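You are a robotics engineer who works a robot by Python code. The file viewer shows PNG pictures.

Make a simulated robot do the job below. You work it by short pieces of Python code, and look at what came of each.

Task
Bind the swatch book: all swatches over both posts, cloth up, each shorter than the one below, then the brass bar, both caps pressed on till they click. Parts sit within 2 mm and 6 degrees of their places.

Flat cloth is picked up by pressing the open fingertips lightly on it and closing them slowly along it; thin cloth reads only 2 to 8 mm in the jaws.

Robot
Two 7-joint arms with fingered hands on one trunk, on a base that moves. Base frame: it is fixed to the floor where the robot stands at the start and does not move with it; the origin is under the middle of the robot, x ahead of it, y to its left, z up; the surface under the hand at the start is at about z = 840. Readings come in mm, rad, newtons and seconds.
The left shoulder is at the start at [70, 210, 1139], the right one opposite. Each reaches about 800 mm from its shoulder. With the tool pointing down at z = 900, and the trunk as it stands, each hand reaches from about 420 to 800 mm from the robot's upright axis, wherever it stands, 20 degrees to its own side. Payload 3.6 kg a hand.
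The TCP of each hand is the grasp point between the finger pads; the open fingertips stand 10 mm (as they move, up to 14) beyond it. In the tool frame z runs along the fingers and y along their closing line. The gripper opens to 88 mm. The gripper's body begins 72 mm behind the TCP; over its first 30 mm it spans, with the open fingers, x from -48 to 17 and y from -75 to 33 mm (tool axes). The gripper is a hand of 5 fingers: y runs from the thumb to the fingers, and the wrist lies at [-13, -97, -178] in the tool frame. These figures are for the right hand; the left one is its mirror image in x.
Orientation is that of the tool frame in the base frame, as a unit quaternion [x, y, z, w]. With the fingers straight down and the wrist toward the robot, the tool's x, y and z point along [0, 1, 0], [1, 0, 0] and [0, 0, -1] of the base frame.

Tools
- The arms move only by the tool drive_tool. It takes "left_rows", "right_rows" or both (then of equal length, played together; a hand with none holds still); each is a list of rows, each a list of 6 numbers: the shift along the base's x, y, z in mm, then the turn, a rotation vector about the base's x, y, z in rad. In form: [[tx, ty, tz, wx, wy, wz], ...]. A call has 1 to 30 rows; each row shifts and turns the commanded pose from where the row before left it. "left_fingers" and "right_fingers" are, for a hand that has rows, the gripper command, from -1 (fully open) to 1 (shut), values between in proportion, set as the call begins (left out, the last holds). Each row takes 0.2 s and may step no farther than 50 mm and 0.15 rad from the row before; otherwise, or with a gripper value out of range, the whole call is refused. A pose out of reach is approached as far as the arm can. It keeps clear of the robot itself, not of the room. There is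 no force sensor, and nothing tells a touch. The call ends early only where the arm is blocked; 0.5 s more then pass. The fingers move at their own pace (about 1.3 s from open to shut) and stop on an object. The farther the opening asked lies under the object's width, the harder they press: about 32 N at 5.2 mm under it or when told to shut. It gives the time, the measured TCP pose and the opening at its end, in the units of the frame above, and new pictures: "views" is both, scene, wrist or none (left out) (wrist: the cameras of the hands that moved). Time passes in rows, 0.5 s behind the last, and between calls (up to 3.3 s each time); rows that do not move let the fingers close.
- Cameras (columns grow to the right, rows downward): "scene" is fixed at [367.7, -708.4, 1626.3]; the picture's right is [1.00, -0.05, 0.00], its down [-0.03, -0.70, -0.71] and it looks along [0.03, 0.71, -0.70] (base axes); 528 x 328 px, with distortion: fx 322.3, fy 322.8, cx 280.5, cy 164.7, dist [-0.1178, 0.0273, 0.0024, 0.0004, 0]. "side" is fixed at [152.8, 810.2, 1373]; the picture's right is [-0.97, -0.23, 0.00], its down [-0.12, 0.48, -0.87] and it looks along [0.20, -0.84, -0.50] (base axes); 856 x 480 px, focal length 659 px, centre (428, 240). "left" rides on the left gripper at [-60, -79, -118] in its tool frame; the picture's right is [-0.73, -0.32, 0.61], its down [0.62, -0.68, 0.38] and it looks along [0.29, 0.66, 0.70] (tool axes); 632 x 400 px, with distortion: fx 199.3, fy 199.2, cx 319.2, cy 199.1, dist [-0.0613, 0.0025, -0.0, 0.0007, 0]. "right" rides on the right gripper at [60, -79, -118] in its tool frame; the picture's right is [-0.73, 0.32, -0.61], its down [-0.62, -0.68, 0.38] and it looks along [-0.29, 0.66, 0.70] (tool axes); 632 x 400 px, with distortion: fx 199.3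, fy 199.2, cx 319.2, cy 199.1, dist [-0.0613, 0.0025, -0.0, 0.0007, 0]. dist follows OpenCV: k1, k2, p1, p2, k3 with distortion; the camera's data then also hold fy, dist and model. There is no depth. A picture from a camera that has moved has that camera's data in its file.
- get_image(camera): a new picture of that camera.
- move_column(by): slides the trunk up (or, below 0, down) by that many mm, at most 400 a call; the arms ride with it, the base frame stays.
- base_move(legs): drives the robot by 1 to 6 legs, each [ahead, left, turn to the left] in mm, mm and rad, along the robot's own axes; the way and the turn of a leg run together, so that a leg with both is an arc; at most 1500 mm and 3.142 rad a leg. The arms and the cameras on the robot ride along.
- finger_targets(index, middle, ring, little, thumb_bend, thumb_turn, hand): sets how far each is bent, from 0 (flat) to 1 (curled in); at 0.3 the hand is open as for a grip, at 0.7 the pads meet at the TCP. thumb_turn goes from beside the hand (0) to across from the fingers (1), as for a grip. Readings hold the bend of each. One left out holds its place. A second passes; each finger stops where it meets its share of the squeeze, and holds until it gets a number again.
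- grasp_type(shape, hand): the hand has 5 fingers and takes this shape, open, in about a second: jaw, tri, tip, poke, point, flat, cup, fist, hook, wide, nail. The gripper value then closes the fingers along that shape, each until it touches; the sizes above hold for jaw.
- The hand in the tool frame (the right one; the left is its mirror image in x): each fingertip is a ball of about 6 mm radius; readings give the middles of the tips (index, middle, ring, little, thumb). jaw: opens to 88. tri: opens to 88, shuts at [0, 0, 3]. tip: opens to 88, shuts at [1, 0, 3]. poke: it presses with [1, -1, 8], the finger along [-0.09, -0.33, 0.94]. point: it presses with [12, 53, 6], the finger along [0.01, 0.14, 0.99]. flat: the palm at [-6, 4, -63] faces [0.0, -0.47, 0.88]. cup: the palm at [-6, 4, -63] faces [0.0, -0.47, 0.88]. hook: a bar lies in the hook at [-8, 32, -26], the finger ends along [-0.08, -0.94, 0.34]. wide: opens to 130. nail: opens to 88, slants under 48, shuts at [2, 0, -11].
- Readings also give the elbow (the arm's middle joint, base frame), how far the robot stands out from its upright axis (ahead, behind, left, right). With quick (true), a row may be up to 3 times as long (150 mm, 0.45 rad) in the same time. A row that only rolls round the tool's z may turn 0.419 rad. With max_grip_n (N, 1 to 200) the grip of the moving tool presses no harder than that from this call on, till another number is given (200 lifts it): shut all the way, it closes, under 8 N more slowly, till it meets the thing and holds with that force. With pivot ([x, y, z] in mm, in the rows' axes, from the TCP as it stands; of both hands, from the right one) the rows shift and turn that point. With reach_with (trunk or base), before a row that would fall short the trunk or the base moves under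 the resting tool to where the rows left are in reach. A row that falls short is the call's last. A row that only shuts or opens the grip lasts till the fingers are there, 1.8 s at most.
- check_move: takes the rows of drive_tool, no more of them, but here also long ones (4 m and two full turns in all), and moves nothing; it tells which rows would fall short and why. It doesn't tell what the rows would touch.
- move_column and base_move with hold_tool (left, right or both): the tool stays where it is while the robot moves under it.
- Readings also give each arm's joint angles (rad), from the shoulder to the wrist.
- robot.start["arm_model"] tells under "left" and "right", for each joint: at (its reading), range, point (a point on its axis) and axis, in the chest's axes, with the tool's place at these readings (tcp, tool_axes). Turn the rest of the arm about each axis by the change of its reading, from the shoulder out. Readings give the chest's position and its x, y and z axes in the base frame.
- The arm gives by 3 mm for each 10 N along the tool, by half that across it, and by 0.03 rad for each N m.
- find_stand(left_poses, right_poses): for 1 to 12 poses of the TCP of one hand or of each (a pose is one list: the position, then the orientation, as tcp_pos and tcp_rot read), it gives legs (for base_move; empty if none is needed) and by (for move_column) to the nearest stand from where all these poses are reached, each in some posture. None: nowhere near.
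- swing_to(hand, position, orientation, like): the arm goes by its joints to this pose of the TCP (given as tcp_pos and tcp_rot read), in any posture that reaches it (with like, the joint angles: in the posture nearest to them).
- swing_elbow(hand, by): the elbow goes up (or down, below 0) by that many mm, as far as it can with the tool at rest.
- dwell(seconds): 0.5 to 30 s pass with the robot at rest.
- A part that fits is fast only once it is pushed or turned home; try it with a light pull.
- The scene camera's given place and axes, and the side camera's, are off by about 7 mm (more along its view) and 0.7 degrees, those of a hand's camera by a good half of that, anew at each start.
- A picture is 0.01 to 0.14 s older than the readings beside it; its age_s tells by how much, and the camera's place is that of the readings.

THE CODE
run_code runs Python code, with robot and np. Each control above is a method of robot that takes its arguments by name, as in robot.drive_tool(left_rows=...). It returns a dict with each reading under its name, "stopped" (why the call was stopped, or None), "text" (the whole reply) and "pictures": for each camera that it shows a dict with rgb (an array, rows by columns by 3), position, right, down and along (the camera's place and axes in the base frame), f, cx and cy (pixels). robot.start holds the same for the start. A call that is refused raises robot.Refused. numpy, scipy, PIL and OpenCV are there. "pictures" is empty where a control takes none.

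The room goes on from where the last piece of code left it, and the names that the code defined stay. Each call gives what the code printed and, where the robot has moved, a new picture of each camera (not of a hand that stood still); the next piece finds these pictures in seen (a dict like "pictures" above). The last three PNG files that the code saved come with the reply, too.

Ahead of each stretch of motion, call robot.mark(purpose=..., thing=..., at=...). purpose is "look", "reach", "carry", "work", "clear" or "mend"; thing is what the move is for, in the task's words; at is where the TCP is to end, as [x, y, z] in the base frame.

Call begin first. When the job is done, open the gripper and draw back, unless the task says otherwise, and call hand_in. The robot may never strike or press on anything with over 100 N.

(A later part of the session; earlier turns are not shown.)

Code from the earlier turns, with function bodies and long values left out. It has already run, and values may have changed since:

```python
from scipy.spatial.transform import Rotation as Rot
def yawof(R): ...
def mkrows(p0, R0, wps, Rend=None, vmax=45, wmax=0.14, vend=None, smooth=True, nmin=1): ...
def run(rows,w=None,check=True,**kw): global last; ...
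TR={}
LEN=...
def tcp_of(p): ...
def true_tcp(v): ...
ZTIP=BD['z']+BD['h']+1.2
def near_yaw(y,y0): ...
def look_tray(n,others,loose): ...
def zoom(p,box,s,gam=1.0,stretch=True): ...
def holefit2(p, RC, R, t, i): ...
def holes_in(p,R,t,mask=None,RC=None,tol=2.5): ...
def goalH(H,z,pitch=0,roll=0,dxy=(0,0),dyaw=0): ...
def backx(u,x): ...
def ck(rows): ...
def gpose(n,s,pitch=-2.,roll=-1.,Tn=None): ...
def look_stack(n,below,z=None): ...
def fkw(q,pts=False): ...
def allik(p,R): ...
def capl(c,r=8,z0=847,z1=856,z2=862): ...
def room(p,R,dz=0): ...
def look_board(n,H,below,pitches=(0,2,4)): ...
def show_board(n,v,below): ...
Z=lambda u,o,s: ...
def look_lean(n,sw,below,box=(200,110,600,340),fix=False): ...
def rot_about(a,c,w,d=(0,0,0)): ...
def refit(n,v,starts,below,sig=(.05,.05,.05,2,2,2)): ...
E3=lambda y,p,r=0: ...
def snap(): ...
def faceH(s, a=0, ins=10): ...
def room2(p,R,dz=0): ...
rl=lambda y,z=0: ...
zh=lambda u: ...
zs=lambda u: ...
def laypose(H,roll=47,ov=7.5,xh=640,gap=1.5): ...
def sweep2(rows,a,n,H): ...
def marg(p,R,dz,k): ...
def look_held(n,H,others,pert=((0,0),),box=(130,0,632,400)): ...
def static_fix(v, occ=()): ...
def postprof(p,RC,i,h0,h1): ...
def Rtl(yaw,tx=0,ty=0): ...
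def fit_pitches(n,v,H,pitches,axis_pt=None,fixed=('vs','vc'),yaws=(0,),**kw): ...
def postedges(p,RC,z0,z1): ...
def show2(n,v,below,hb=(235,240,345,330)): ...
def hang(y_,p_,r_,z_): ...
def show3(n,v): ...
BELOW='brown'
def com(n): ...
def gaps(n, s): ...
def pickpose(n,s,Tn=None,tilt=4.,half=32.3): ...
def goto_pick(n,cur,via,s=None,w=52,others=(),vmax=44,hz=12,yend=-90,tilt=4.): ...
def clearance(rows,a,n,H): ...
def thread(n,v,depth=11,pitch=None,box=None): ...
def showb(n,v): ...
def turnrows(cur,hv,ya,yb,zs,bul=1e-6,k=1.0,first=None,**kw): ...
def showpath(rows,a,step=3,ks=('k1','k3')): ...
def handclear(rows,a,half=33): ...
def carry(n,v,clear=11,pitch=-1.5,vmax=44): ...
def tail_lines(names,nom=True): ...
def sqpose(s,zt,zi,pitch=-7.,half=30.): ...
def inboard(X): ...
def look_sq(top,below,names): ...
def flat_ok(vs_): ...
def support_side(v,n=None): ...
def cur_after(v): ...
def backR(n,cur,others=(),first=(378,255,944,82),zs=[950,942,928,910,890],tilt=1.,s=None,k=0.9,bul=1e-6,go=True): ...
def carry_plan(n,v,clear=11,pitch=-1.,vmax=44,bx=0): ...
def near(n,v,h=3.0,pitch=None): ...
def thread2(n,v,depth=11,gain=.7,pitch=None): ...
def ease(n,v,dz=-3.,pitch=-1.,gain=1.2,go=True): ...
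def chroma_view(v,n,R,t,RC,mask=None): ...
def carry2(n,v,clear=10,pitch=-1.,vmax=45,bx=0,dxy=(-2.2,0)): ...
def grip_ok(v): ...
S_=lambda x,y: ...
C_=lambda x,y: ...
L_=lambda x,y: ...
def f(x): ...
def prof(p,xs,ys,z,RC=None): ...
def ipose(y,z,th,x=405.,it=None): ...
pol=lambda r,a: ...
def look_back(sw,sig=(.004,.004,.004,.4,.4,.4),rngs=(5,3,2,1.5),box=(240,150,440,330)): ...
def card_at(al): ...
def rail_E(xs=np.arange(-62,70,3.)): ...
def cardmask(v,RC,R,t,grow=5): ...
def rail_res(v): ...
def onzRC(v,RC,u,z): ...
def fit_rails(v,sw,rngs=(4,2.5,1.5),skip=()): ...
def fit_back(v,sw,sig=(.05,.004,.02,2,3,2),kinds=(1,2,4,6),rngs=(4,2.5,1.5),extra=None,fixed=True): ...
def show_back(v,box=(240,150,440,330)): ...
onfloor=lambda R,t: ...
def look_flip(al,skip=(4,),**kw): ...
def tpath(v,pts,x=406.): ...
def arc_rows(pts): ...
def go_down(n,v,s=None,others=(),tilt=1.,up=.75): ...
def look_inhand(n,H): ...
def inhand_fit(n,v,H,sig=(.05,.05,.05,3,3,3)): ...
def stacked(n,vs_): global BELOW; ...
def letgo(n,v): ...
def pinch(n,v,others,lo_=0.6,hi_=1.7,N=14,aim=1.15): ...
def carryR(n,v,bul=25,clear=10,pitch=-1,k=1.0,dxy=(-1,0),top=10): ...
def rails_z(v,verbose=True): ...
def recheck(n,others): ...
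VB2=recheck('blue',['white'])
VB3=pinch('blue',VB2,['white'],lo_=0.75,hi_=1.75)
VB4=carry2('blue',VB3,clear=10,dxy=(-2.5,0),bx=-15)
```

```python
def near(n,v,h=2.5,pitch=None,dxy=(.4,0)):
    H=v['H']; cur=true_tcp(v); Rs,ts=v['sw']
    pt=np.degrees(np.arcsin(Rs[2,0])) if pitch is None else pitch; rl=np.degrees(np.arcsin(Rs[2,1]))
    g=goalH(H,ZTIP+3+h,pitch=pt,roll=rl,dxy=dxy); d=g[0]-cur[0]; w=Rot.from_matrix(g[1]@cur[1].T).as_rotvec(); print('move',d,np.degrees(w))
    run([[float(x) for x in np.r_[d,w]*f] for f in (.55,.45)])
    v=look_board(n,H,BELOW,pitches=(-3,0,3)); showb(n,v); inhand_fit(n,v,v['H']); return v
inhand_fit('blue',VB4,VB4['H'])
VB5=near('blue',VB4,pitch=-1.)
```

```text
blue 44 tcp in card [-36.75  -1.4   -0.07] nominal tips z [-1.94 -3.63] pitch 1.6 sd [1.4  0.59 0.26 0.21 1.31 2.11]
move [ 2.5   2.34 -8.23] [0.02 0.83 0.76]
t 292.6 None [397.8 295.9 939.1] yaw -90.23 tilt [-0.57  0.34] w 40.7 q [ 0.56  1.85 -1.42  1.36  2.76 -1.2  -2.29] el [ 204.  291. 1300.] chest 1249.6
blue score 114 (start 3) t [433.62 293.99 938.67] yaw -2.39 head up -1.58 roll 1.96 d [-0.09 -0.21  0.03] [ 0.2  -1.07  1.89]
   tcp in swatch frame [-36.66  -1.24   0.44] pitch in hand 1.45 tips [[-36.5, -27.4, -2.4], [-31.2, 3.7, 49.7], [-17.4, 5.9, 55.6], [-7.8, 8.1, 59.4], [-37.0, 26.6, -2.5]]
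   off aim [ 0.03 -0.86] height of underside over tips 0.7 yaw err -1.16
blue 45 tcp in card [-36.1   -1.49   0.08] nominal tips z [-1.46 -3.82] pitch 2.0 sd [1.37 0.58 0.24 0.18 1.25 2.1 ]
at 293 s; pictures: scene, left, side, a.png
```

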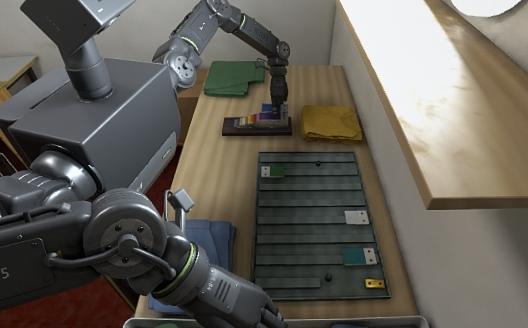

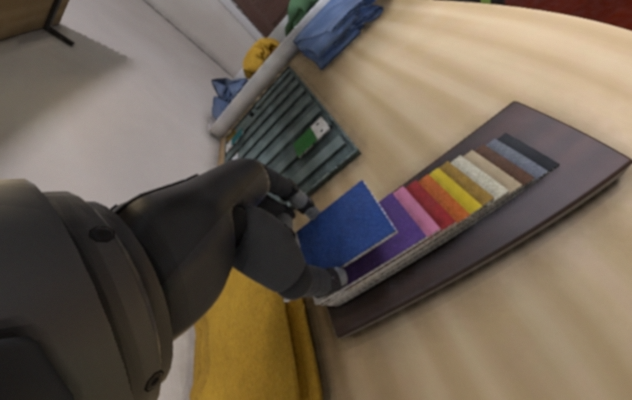

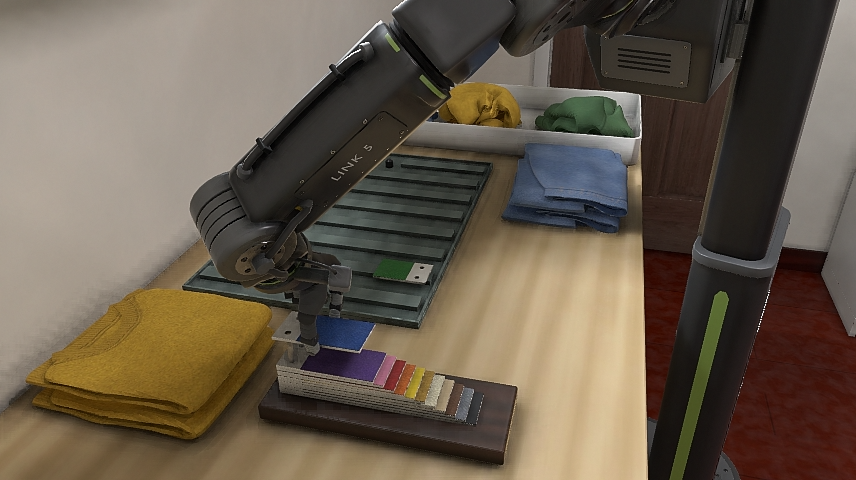

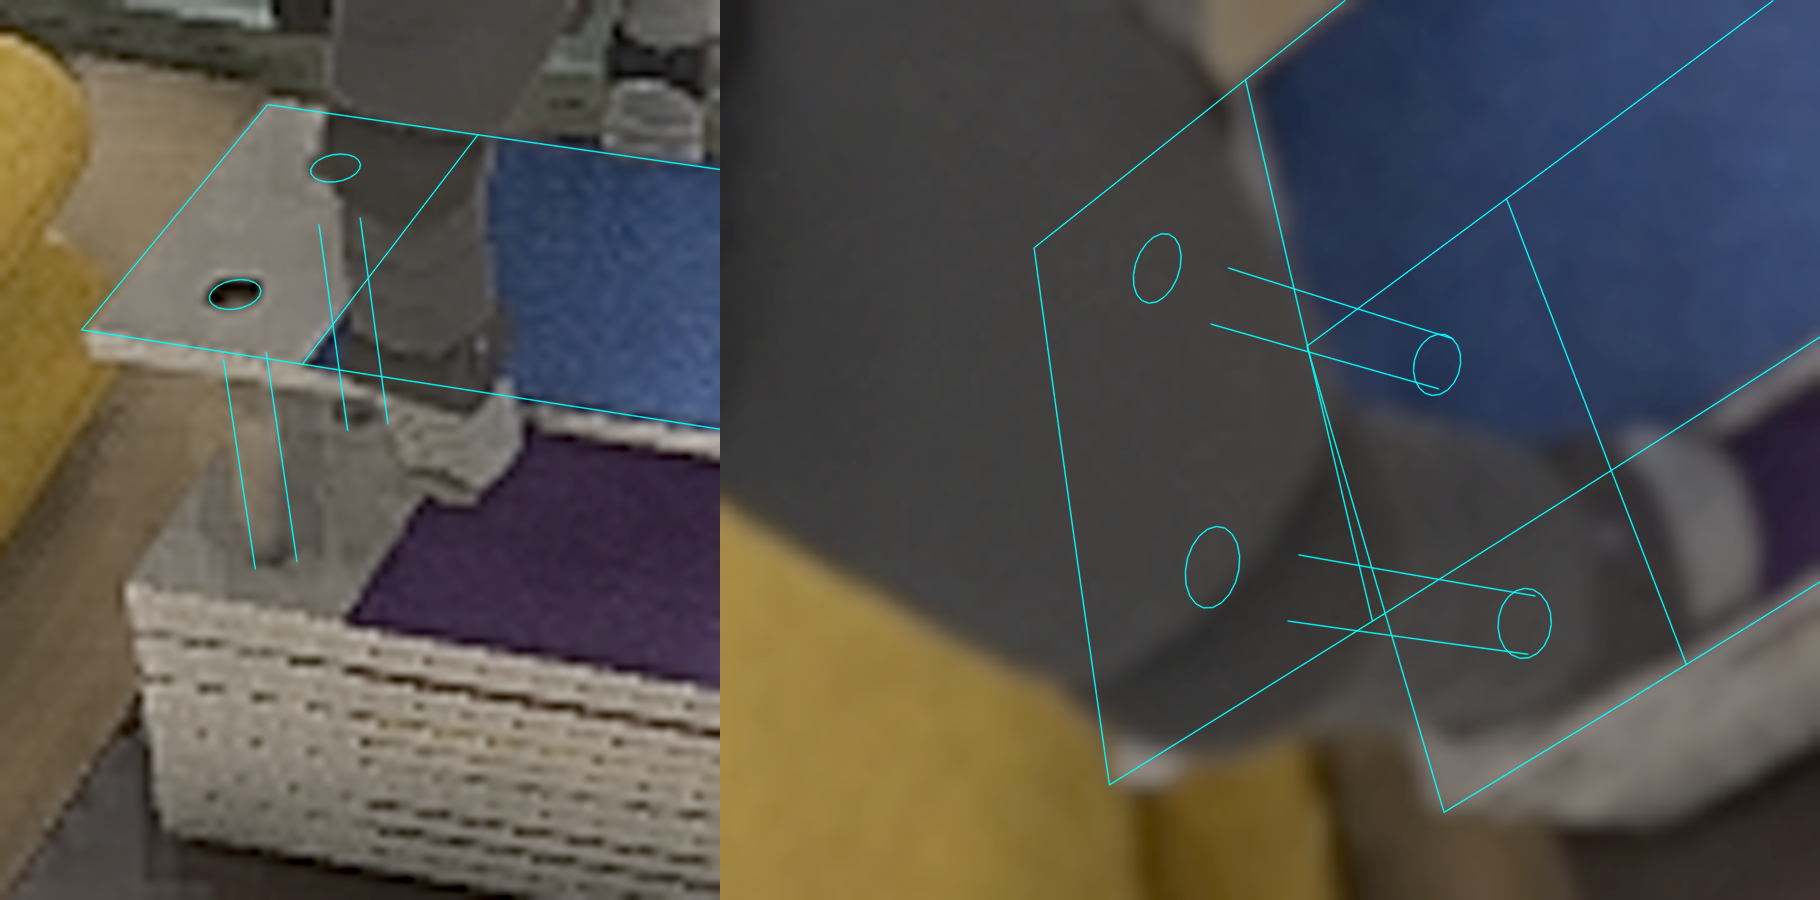

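```python
run([[0.5,0.4,-0.8,0,0,0.017],[0.1,0,-3.2,0,0,0],[0,0,-4.5,0,0,0],[0,0,-4,0,0,0]])
VB6=look_board('blue',VB5['H'],BELOW,pitches=(0,3,6,9,12)); showb('blue',VB6)
```

```text
t 294.1 None [397.5 296.  928. ] yaw -89.08 tilt [-0.57  0.11] w 40.6 q [ 0.56  1.82 -1.45  1.34  2.78 -1.18 -2.3 ] el [ 209.  289. 1290.] chest 1249.6
blue score 99 (start 6) t [433.85 294.71 929.02] yaw -0.50 head up 2.23 roll 1.58 d [-0.09 -0.19  0.05] [ 1.22 -1.95  1.37]
   tcp in swatch frame [-36.2   -1.08   0.67] pitch in hand -2.26 tips [[-36.6, -26.8, -0.5], [-27.4, 3.3, 49.5], [-13.3, 5.2, 54.5], [-3.4, 7.2, 57.7], [-37.0, 26.5, -3.1]]
   off aim [ 0.36 -0.15] height of underside over tips -8.9 yaw err 0.73
at 294 s; pictures: scene, left, side, a.png
```

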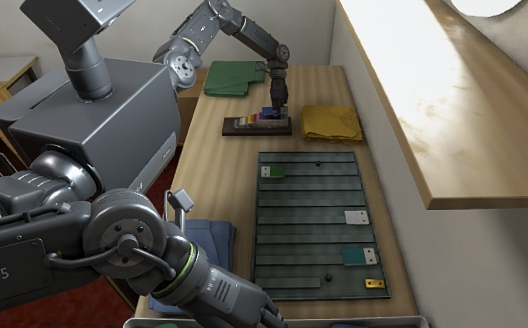

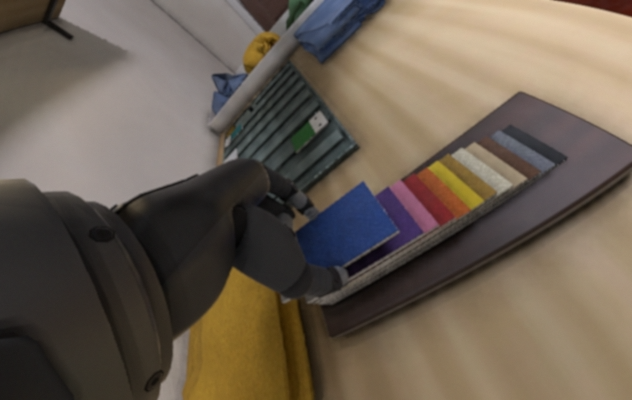

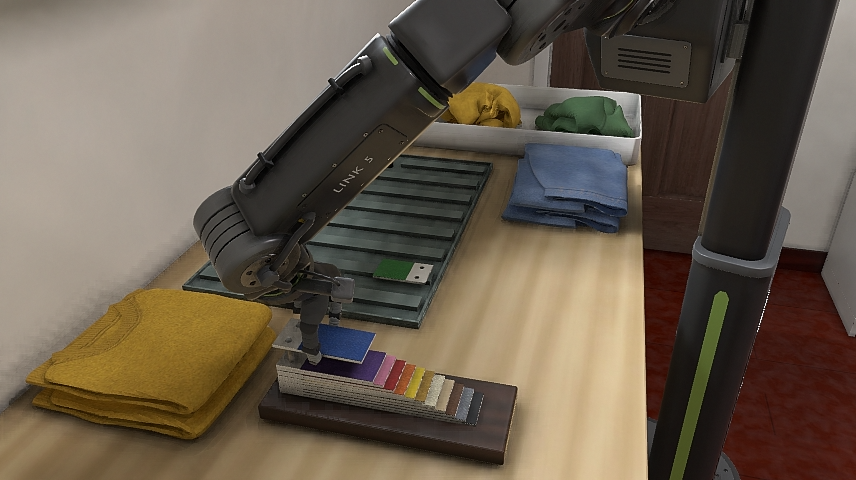

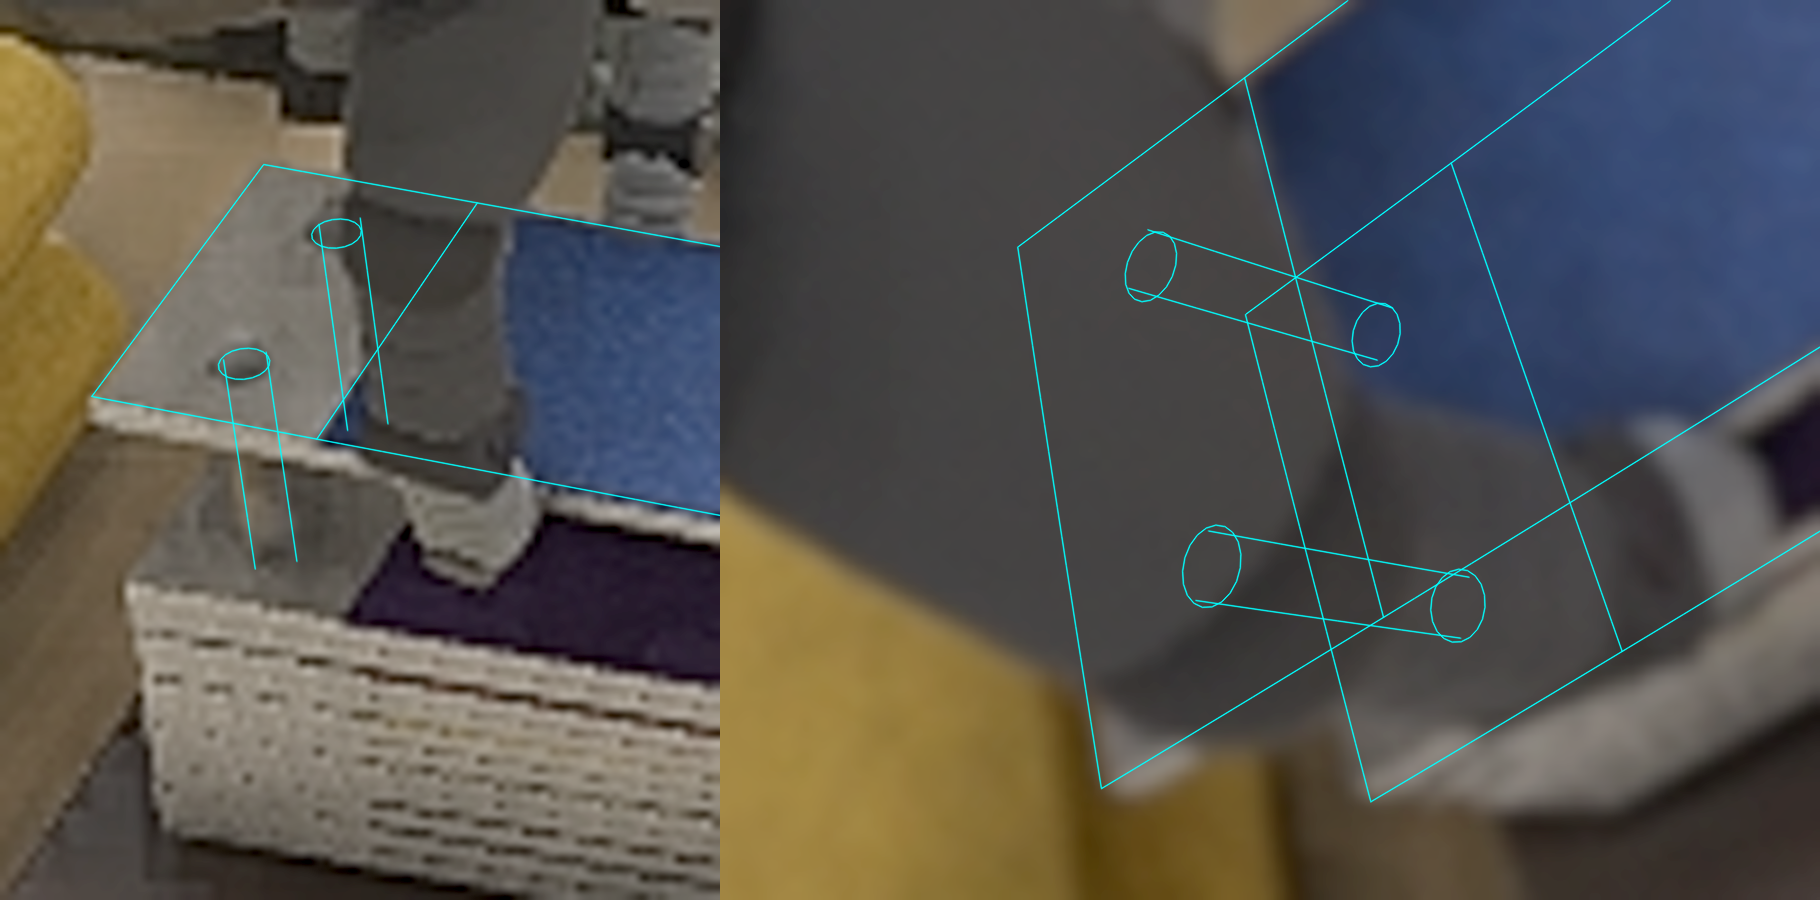

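```python
run([[-0.1,0,-0.8,0,0.03,-0.006],[-0.1,0,-1.7,0,0.025,-0.005]])
VB7=look_board('blue',VB6['H'],BELOW,pitches=(-3,0,3,6)); showb('blue',VB7)
```

```text
t 295.0 None [397.8 296.8 924.4] yaw -89.89 tilt [-0.69  3.32] w 40.7 q [ 0.55  1.79 -1.42  1.29  2.73 -1.24 -2.25] el [ 214.  290. 1285.] chest 1249.6
blue score 107 (start 6) t [433.26 295.26 927.4 ] yaw -0.73 head up 4.14 roll 1.69 d [-0.07 -0.05  0.02] [ 0.33 -1.53  1.2 ]
   tcp in swatch frame [-35.29  -0.71   1.01] pitch in hand -7.32 tips [[-36.3, -27.4, -1.9], [-22.2, 3.8, 48.9], [-7.7, 5.6, 52.6], [2.5, 7.5, 54.9], [-36.2, 27.0, -2.5]]
   off aim [-0.18  0.4 ] height of underside over tips -10.5 yaw err 0.50
at 295 s; pictures: scene, left, side, a.png
```

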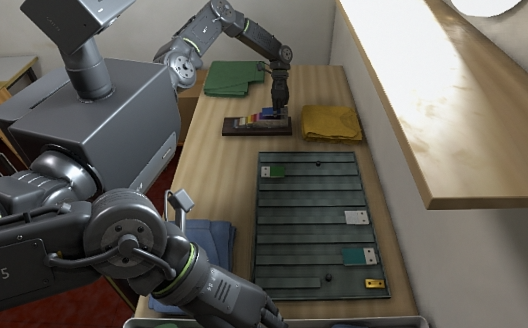

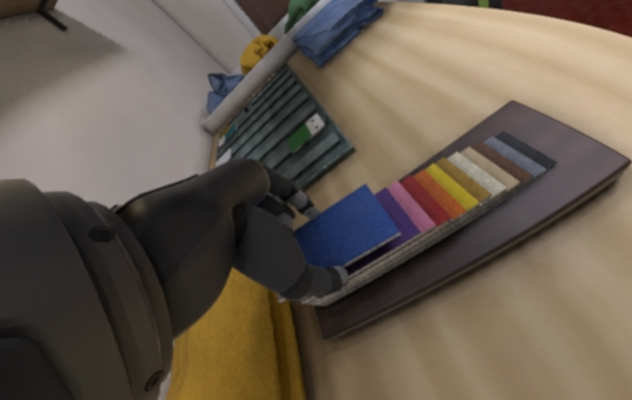

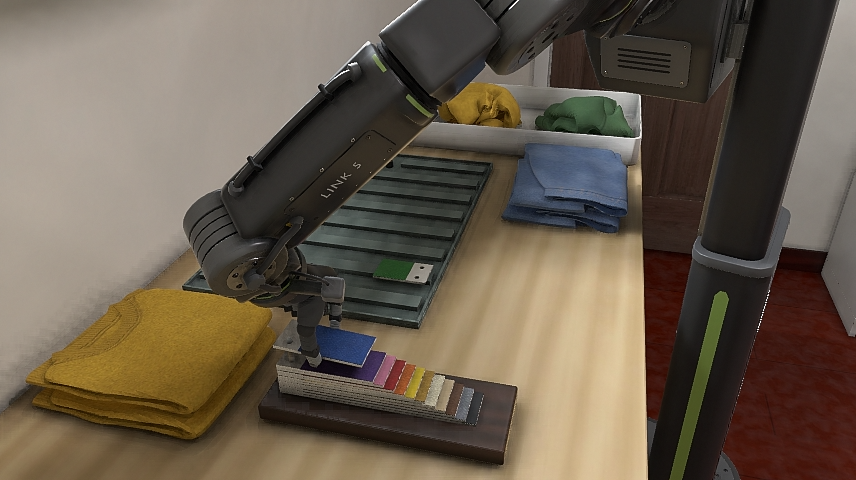

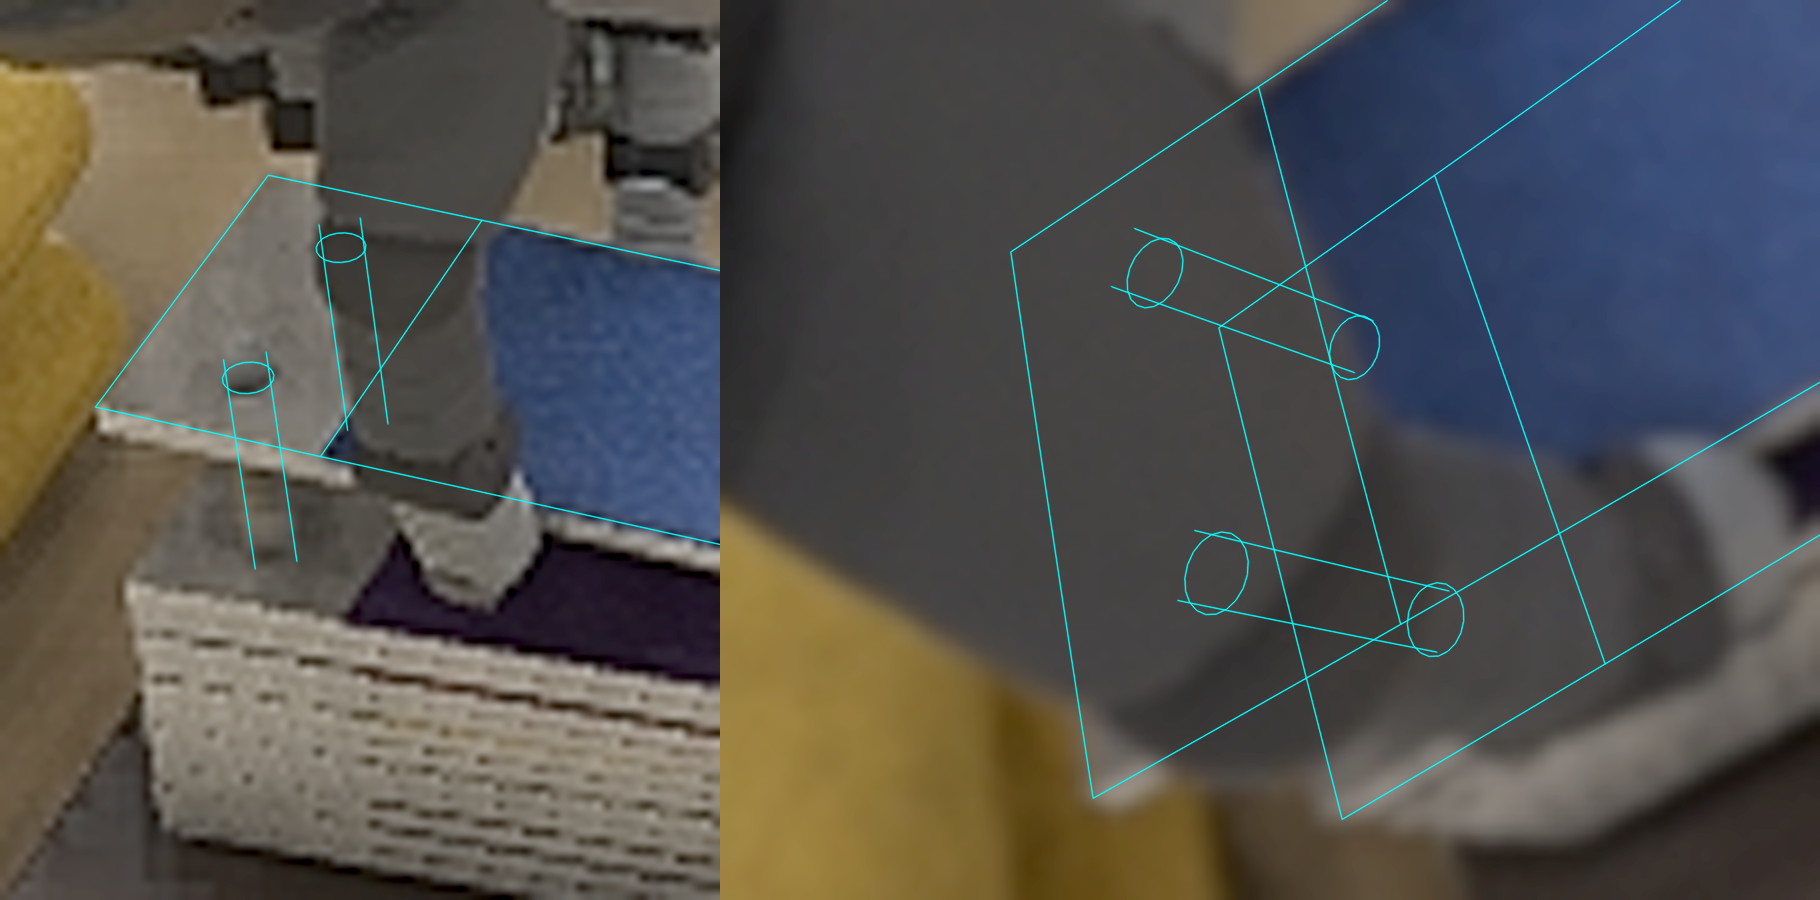

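```python
vs_=letgo('blue',VB7)
```

```text
t 296.9 None [397.9 296.4 924.3] yaw -89.77 tilt [-0.69  3.32] w 54.8 q [ 0.55  1.79 -1.41  1.29  2.73 -1.23 -2.25] el [ 214.  290. 1285.] chest 1249.6
blue t [435.08 293.86 902.74] yaw -0.87 head up -0.06 roll 0.02 sd [0.16 0.16 0.43 0.24 0.38 0.25] n [(89, 0)] med 0.18
at 297 s; pictures: scene, left, side, a.png
```

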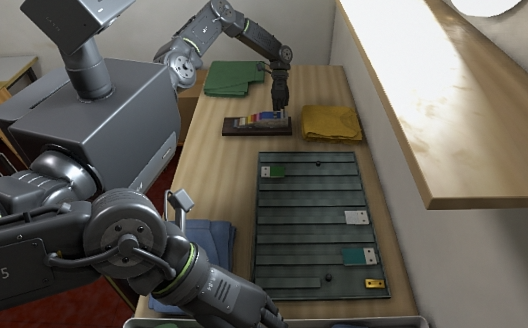

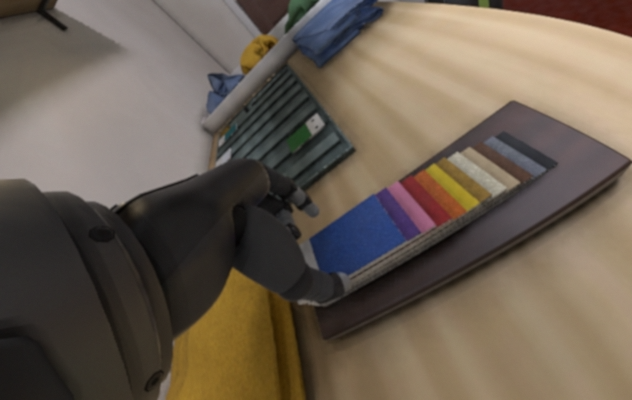

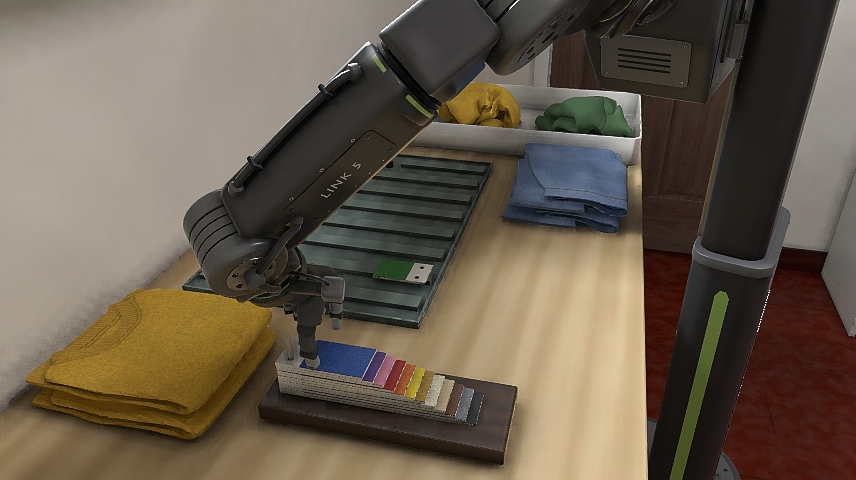

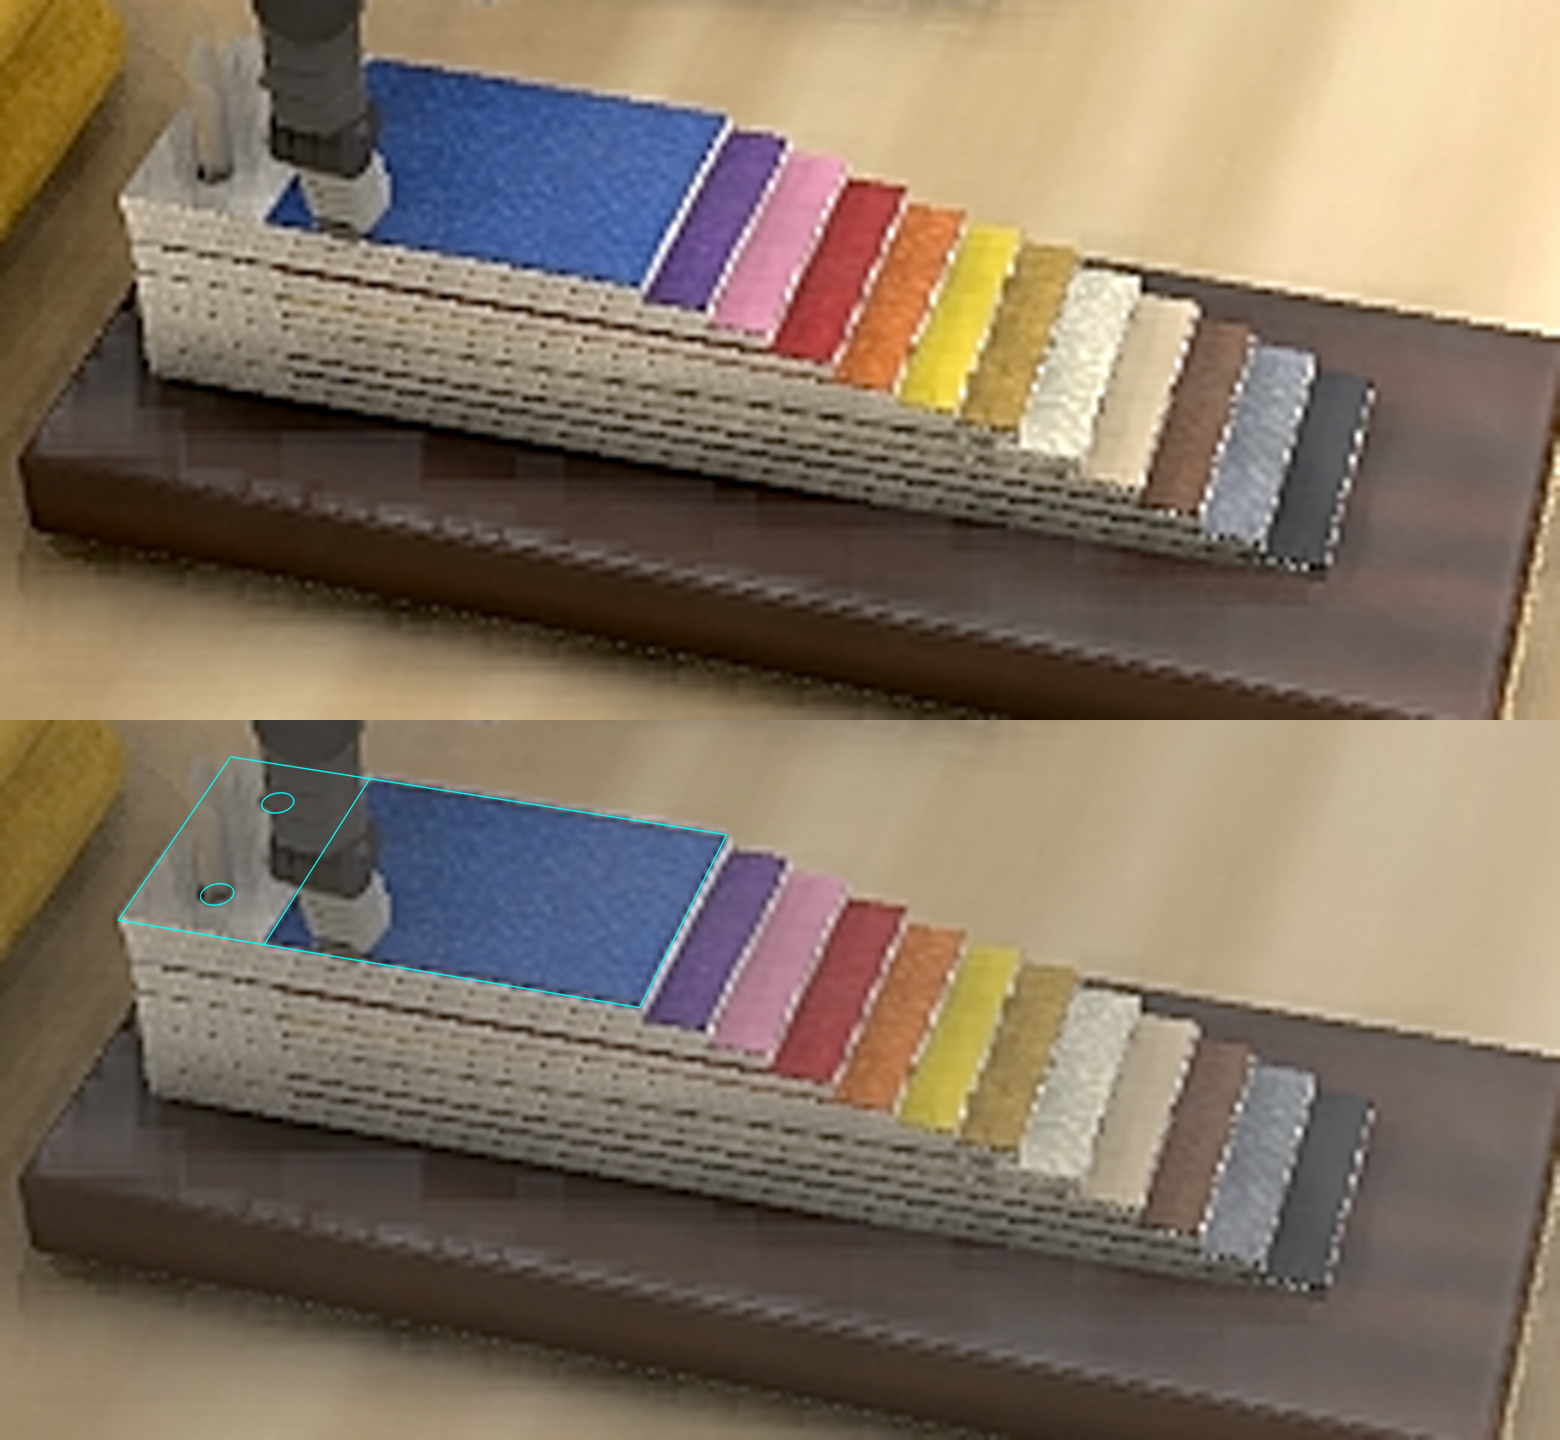

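```python
stacked('blue',vs_)
cur=cur_after(VB7); n='teal'; CURN=n; s=com(n)+1.1; print(gaps(n,s),cur[0])
g=pickpose(n,s,tilt=-1.); hv=g[0]+[0,0,11]
via=[(399,235,935,-90.2),(490,0,925,-91),(585,-225,893,-91.5)]
rows=mkrows(cur[0],cur[1],via+[(*hv,near_yaw(yawof(g[1]),-90))],Rend=g[1],vmax=46); hc=handclear(rows,cur); c=ck(rows+[[0,0,-12,0,0,0]]); print(len(rows),hc,c)
assert hc[0]>8 and c=='OK'
VT1=goto_pick(n,cur,via,s=s,others=[],tilt=-1.,vmax=46,hz=11); inhand_fit(n,VT1,VT1['H'],sig=(.004,.004,.03,3,3,3)); rails_z(VT1)
```

```text
[30.0, 30.0] [398.13 294.91 925.64]
16 (15.6, array([398., 289., 927.])) OK
16 rows
t 301.2 None [ 603.4 -282.7  871.8] yaw -91.38 tilt [-1.04 -0.68] w 53.3 q [ 0.96  0.42 -1.07  1.04  1.51 -1.01 -0.95] el [ 402.   14. 1096.] chest 1249.3
d [-0.01 -0.03  0.  ] [-1.17 -0.49  3.4 ] sd [1.34 1.35 0.39] true tcp [ 602.78 -281.93  873.62] {'teal': (49, 0, [2.2, -1.1, -0.0])}
tcp in swatch frame [-35.29   1.6   14.9 ] tips [[-35.5, -30.1, 12.0], [-28.8, 5.0, 53.9], [-14.7, 8.4, 60.8], [-4.9, 9.6, 67.3], [-35.4, 34.0, 11.1]]
teal 62 tcp in card [-35.42   1.73  15.21] nominal tips z [12.46 12.55] pitch 0.9 sd [0.18 0.18 0.15 0.07 0.13 0.23]
rails 197 height over card top 13.48 vs card fit 14.92 dy 0.28
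at 301 s; pictures: scene, left, side, a.png
```

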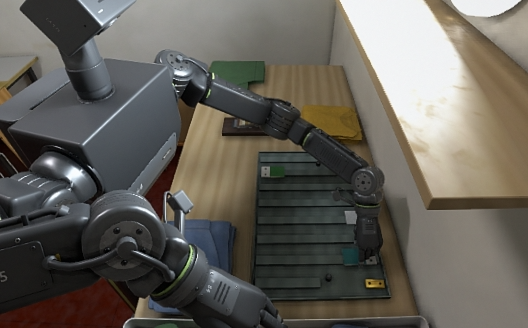

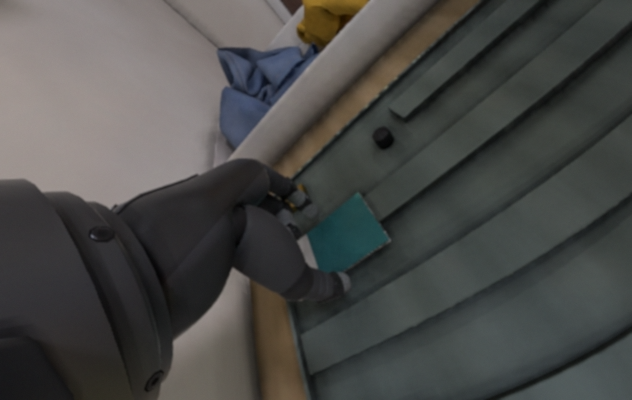

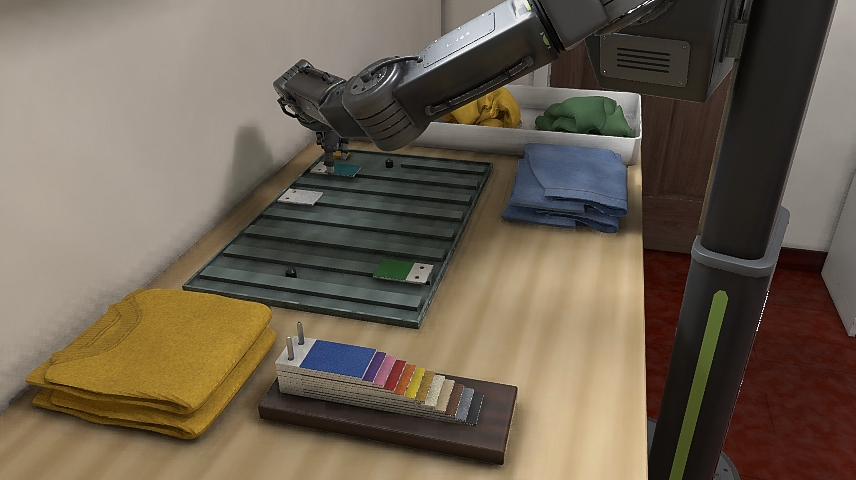

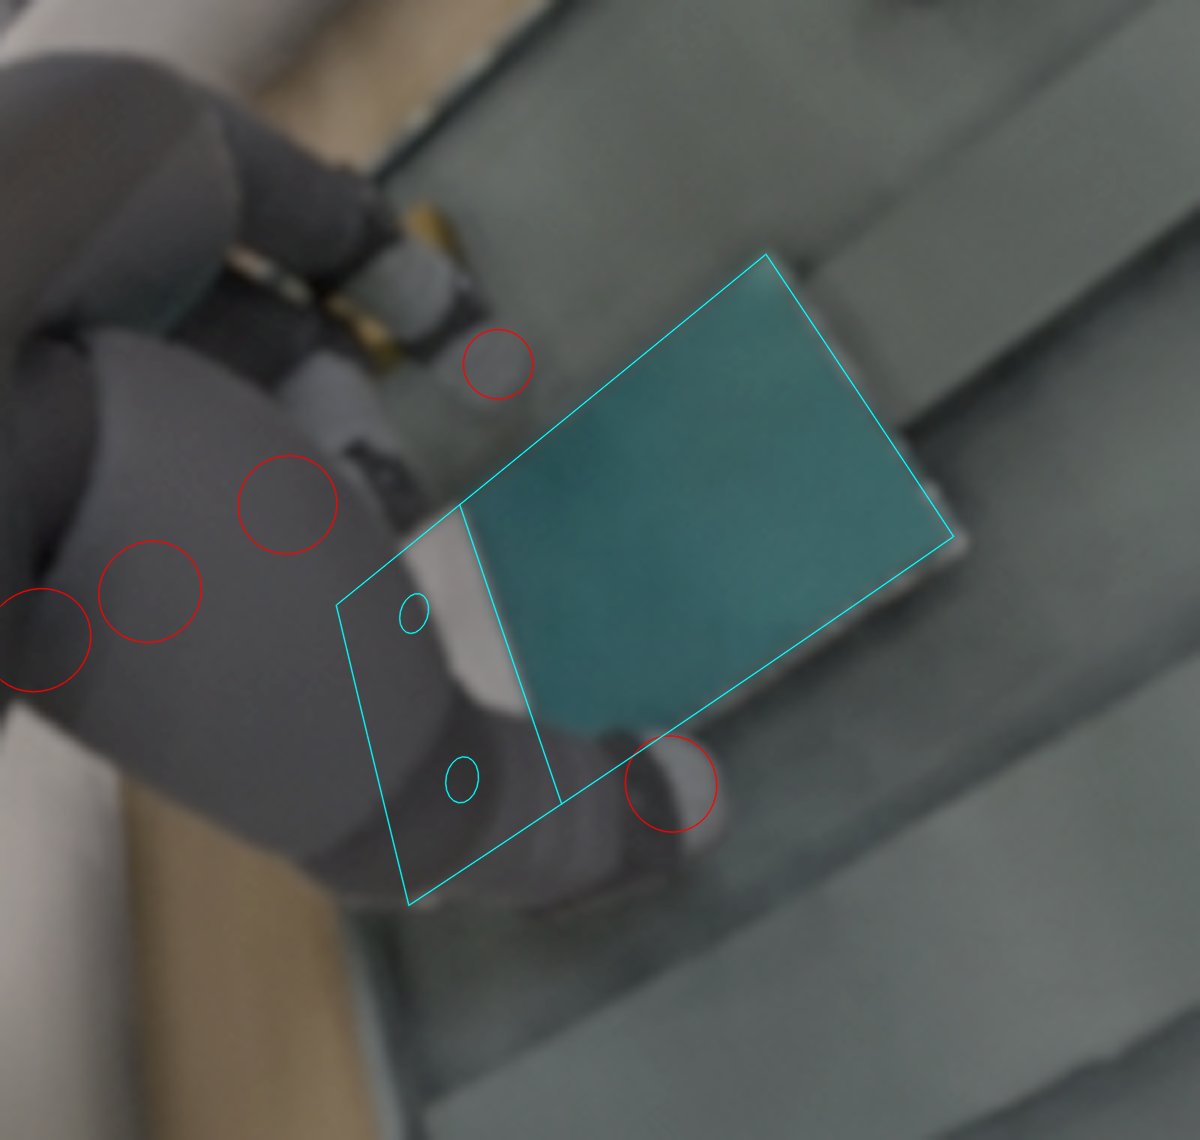

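```python
print({k:(np.round(v[1],1), round(float(np.degrees(np.arctan2(v[0][1,0],v[0][0,0]))),2)) for k,v in TR.items()})
print(LEN)
```

```text
{'black': (array([433.7, 294.8, 866.8]), -1.23), 'grey': (array([433.7, 294.8, 870. ]), -1.23), 'brown': (array([433.7, 294.8, 873.2]), -1.23), 'tan': (array([433.7, 294.8, 876.4]), -1.23), 'cream': (array([433.7, 294.8, 879.6]), -1.23), 'ochre': (array([433.8, 294.7, 882.8]), -1.1), 'yellow': (array([433.8, 294.7, 886. ]), -0.19), 'orange': (array([433.8, 294.6, 889.2]), -0.7), 'red': (array([433.8, 294.6, 892.4]), -0.28), 'pink': (array([433.8, 294.6, 895.6]), 0.72), 'purple': (array([434. , 294.6, 898.8]), -0.49), 'blue': (array([434. , 294.6, 902. ]), -0.87), 'teal': (array([ 635.9, -283.5,  858.7]), -1.66), 'green': (array([358.5,  42.2, 858.7]), 178.34), 'white': (array([ 644.5, -155.3,  858.7]), -1.66)}
{'black': 219.6, 'grey': 209.3, 'brown': 198.5, 'tan': 187.2, 'cream': 176.6, 'ochre': 165.5, 'yellow': 154.6, 'orange': 143.4, 'red': 132.2, 'pink': 121.3, 'purple': 110.5, 'blue': 99.4, 'teal': 88.8, 'green': 77.7, 'white': 67.4}
at 301 s; pictures: none, as the robot has not moved
```

```python
print(com('teal'))
VT2=go_down('teal',VT1,s=com('teal')+1.1,others=[],tilt=-1.,up=.25)
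inhand_fit('teal',VT2,VT2['H'],sig=(.004,.004,.03,3,3,3)); rails_z(VT2)
```

```text
29.95
move [  4.2   -1.72 -13.5 ]
t 302.3 None [ 608.4 -283.3  857.5] yaw -91.38 tilt [-1.05 -1.25] w 53.3 q [ 0.96  0.39 -1.07  0.97  1.51 -0.99 -1.  ] el [ 399.    6. 1092.] chest 1249.3
d [ 0.  0. -0.] [0.03 0.58 1.39] sd [1.34 1.35 0.6 ] true tcp [ 607.78 -283.83  858.91] {'teal': (33, 0, [0.2, 0.3, -0.0])}
tcp in swatch frame [-30.47  -0.52   0.18] tips [[-30.6, -32.3, -2.7], [-24.3, 2.9, 39.2], [-10.3, 6.4, 46.3], [-0.5, 7.6, 52.8], [-30.6, 31.9, -3.7]]
teal 43 tcp in card [-30.76   0.27   1.82] nominal tips z [-0.81 -0.95] pitch 1.4 sd [0.23 0.21 0.17 0.07 0.26 0.41]
rails 191 height over card top 0.62 vs card fit 0.21 dy 0.64
at 302 s; pictures: scene, left, side, a.png
```

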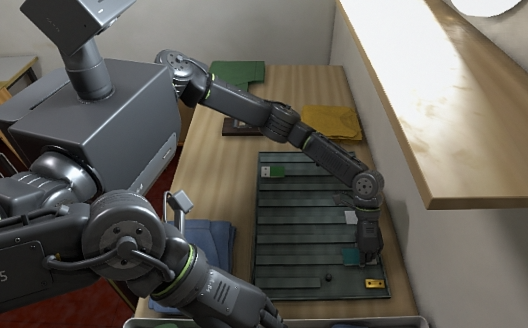

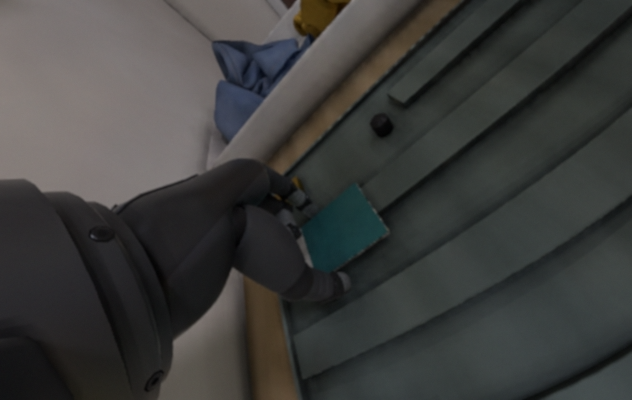

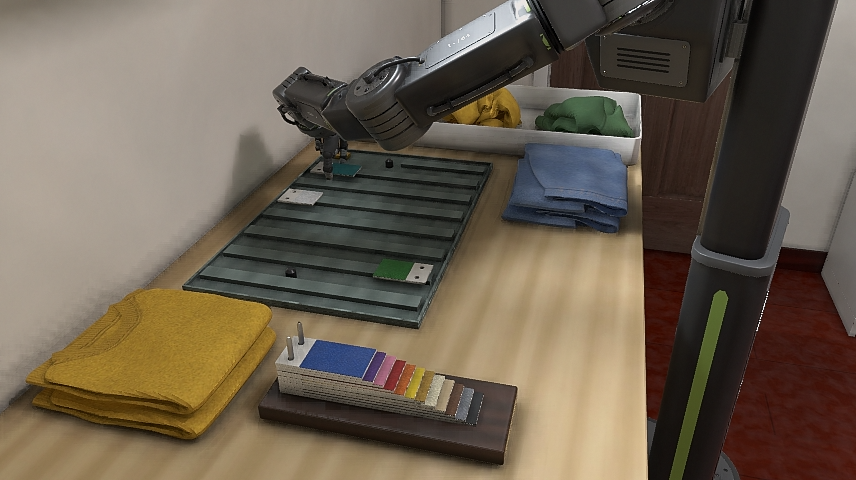

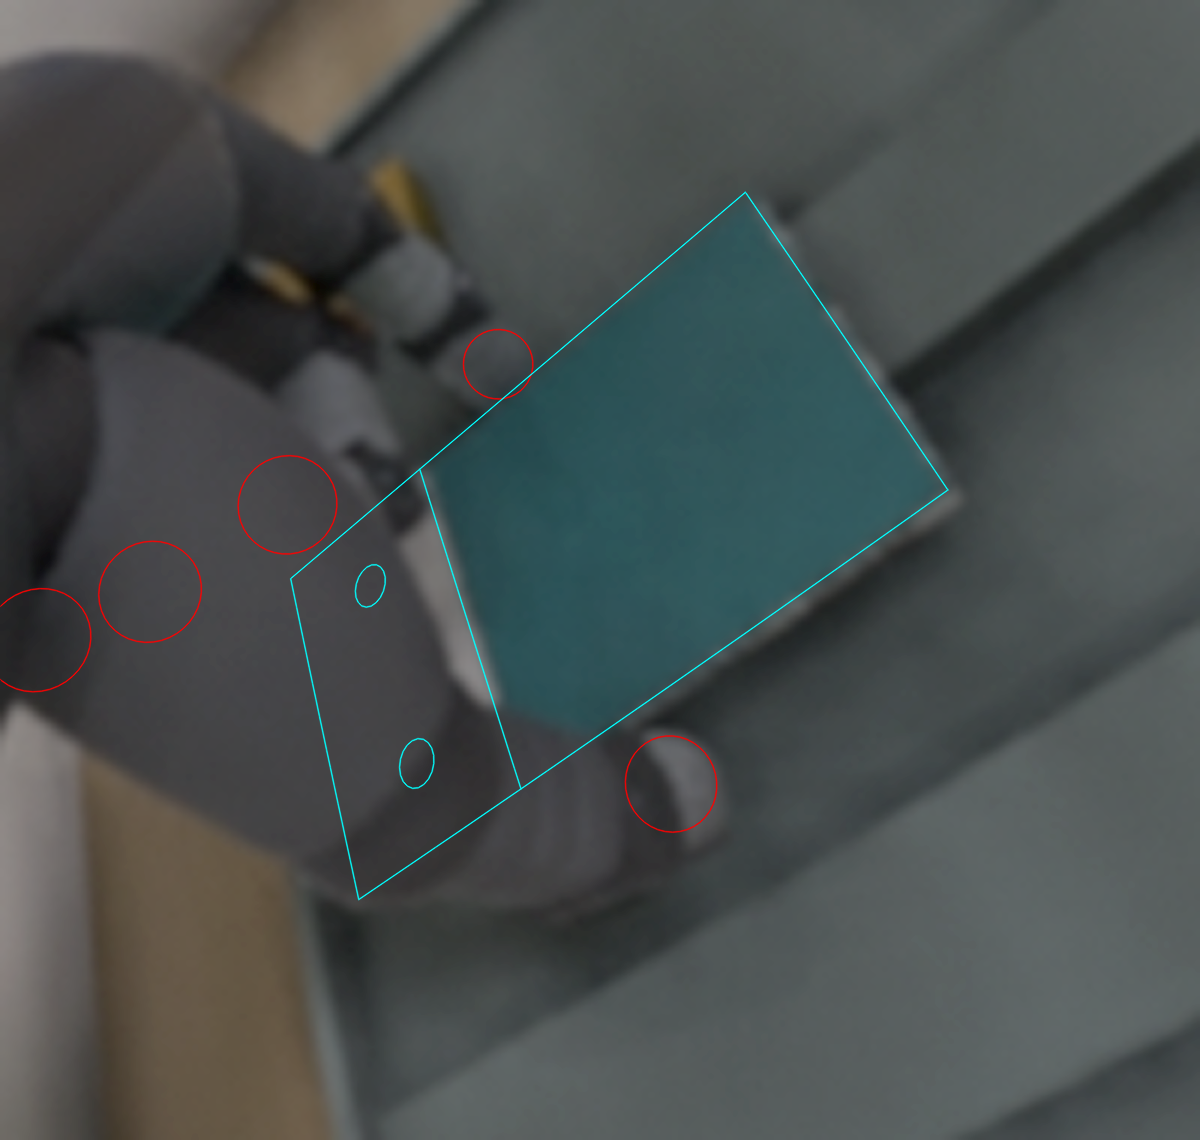

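```python
print(tcp_of(VT1)[0], VT1['d'], tcp_of(VT2)[0], VT2['d'])
rails_z(VT1)
for i in range(2):
    vv=recheck('teal',[])
```

```text
[ 603.95 -281.44  870.22] [-0.   -0.    0.   -1.17 -0.49  3.4 ] [ 607.75 -284.41  857.51] [ 0.    0.   -0.    0.03  0.58  1.39]
rails 199 height over card top 13.47 vs card fit 14.92 dy 0.28
d [ 0. -0. -0.] [0.03 0.58 1.39] sd [1.34 1.35 0.6 ] true tcp [ 607.78 -283.83  858.91] {'teal': (33, 0, [0.2, 0.4, -0.0])}
tcp in swatch frame [-30.46  -0.54   0.18] tips [[-30.6, -32.3, -2.7], [-24.3, 2.9, 39.2], [-10.3, 6.4, 46.3], [-0.5, 7.6, 52.8], [-30.6, 31.9, -3.7]]
teal 43 tcp in card [-30.75   0.21   1.79] nominal tips z [-0.85 -0.99] pitch 1.4 sd [0.23 0.21 0.17 0.08 0.26 0.41]
rails 191 height over card top 0.62 vs card fit 0.21 dy 0.64
d [-0. -0.  0.] [0.03 0.59 1.39] sd [1.34 1.35 0.6 ] true tcp [ 607.78 -283.82  858.9 ] {'teal': (33, 0, [0.2, 0.3, -0.1])}
tcp in swatch frame [-30.46  -0.52   0.18] tips [[-30.6, -32.3, -2.7], [-24.3, 3.0, 39.2], [-10.3, 6.4, 46.3], [-0.5, 7.6, 52.8], [-30.7, 31.9, -3.7]]
teal 43 tcp in card [-30.73   0.18   1.69] nominal tips z [-0.94 -1.09] pitch 1.4 sd [0.23 0.21 0.16 0.07 0.26 0.41]
rails 191 height over card top 0.65 vs card fit 0.20 dy 0.64
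    tl=tcp_of(v)[0]; Rl,Cl=campose(v); x0=x.copy(); x0[3:6]=np.array(v['r']['left_tcp_pos'])+[-.5,0,1.4]-tl; x0[3:5]*=.6; sg[5]=.6; x=x0.copy()
            q_=chroma_view(v,n,R,t,rc(x),mask) if n!='white' else None
            if q_ is not None:
                u2,_,c2,_=find_edges(q_,R,t,E,rg,mask,rc(x),10); m_=nr&cl&np.isfinite(u2[:,0]); uv[m_]=u2[m_]; con[m_]=np.maximum(c2[m_],14); ok|=m_; nr=nr&~m_
            s=np.where(nr,1.5,.6)*np.clip(20/np.maximum(con,1),1,3); E=E.copy(); E[:,:2]+=E[:,2:4]*np.where(nr,NB,0)[:,None]
            D.append((E[ok],uv[ok],nn[ok],s[ok],holes_in(v,R,t,mask,rc(x),rg)))
        c=max(1,rg/1.5)
            r=np.concatenate(r); return np.r_[(x-x0)/sg,np.sign(r)*c*np.sqrt(np.log1p((r/c)**2))]
        so=least_squares(f,x,x_scale=sg); x=so.x
    v['d']=x[:6].copy(); sd_=np.sqrt(np.diag(np.linalg.inv(so.jac.T@so.jac)))
    out={n:ps(j,x) for j,n in enumerate(ns)}
    if verbose: print('d',np.degrees(x[:3]),x[3:6],'sd',sd_[3:6],'true tcp',true_tcp(v)[0],{n:(len(D[j][0]),len(D[j][4]),np.r_[x[6+3*j:8+3*j],np.degrees(x[8+3*j])].round(1).tolist()) for j,n in enumerate(ns)})
    return out
at 302 s; pictures: a.png
```

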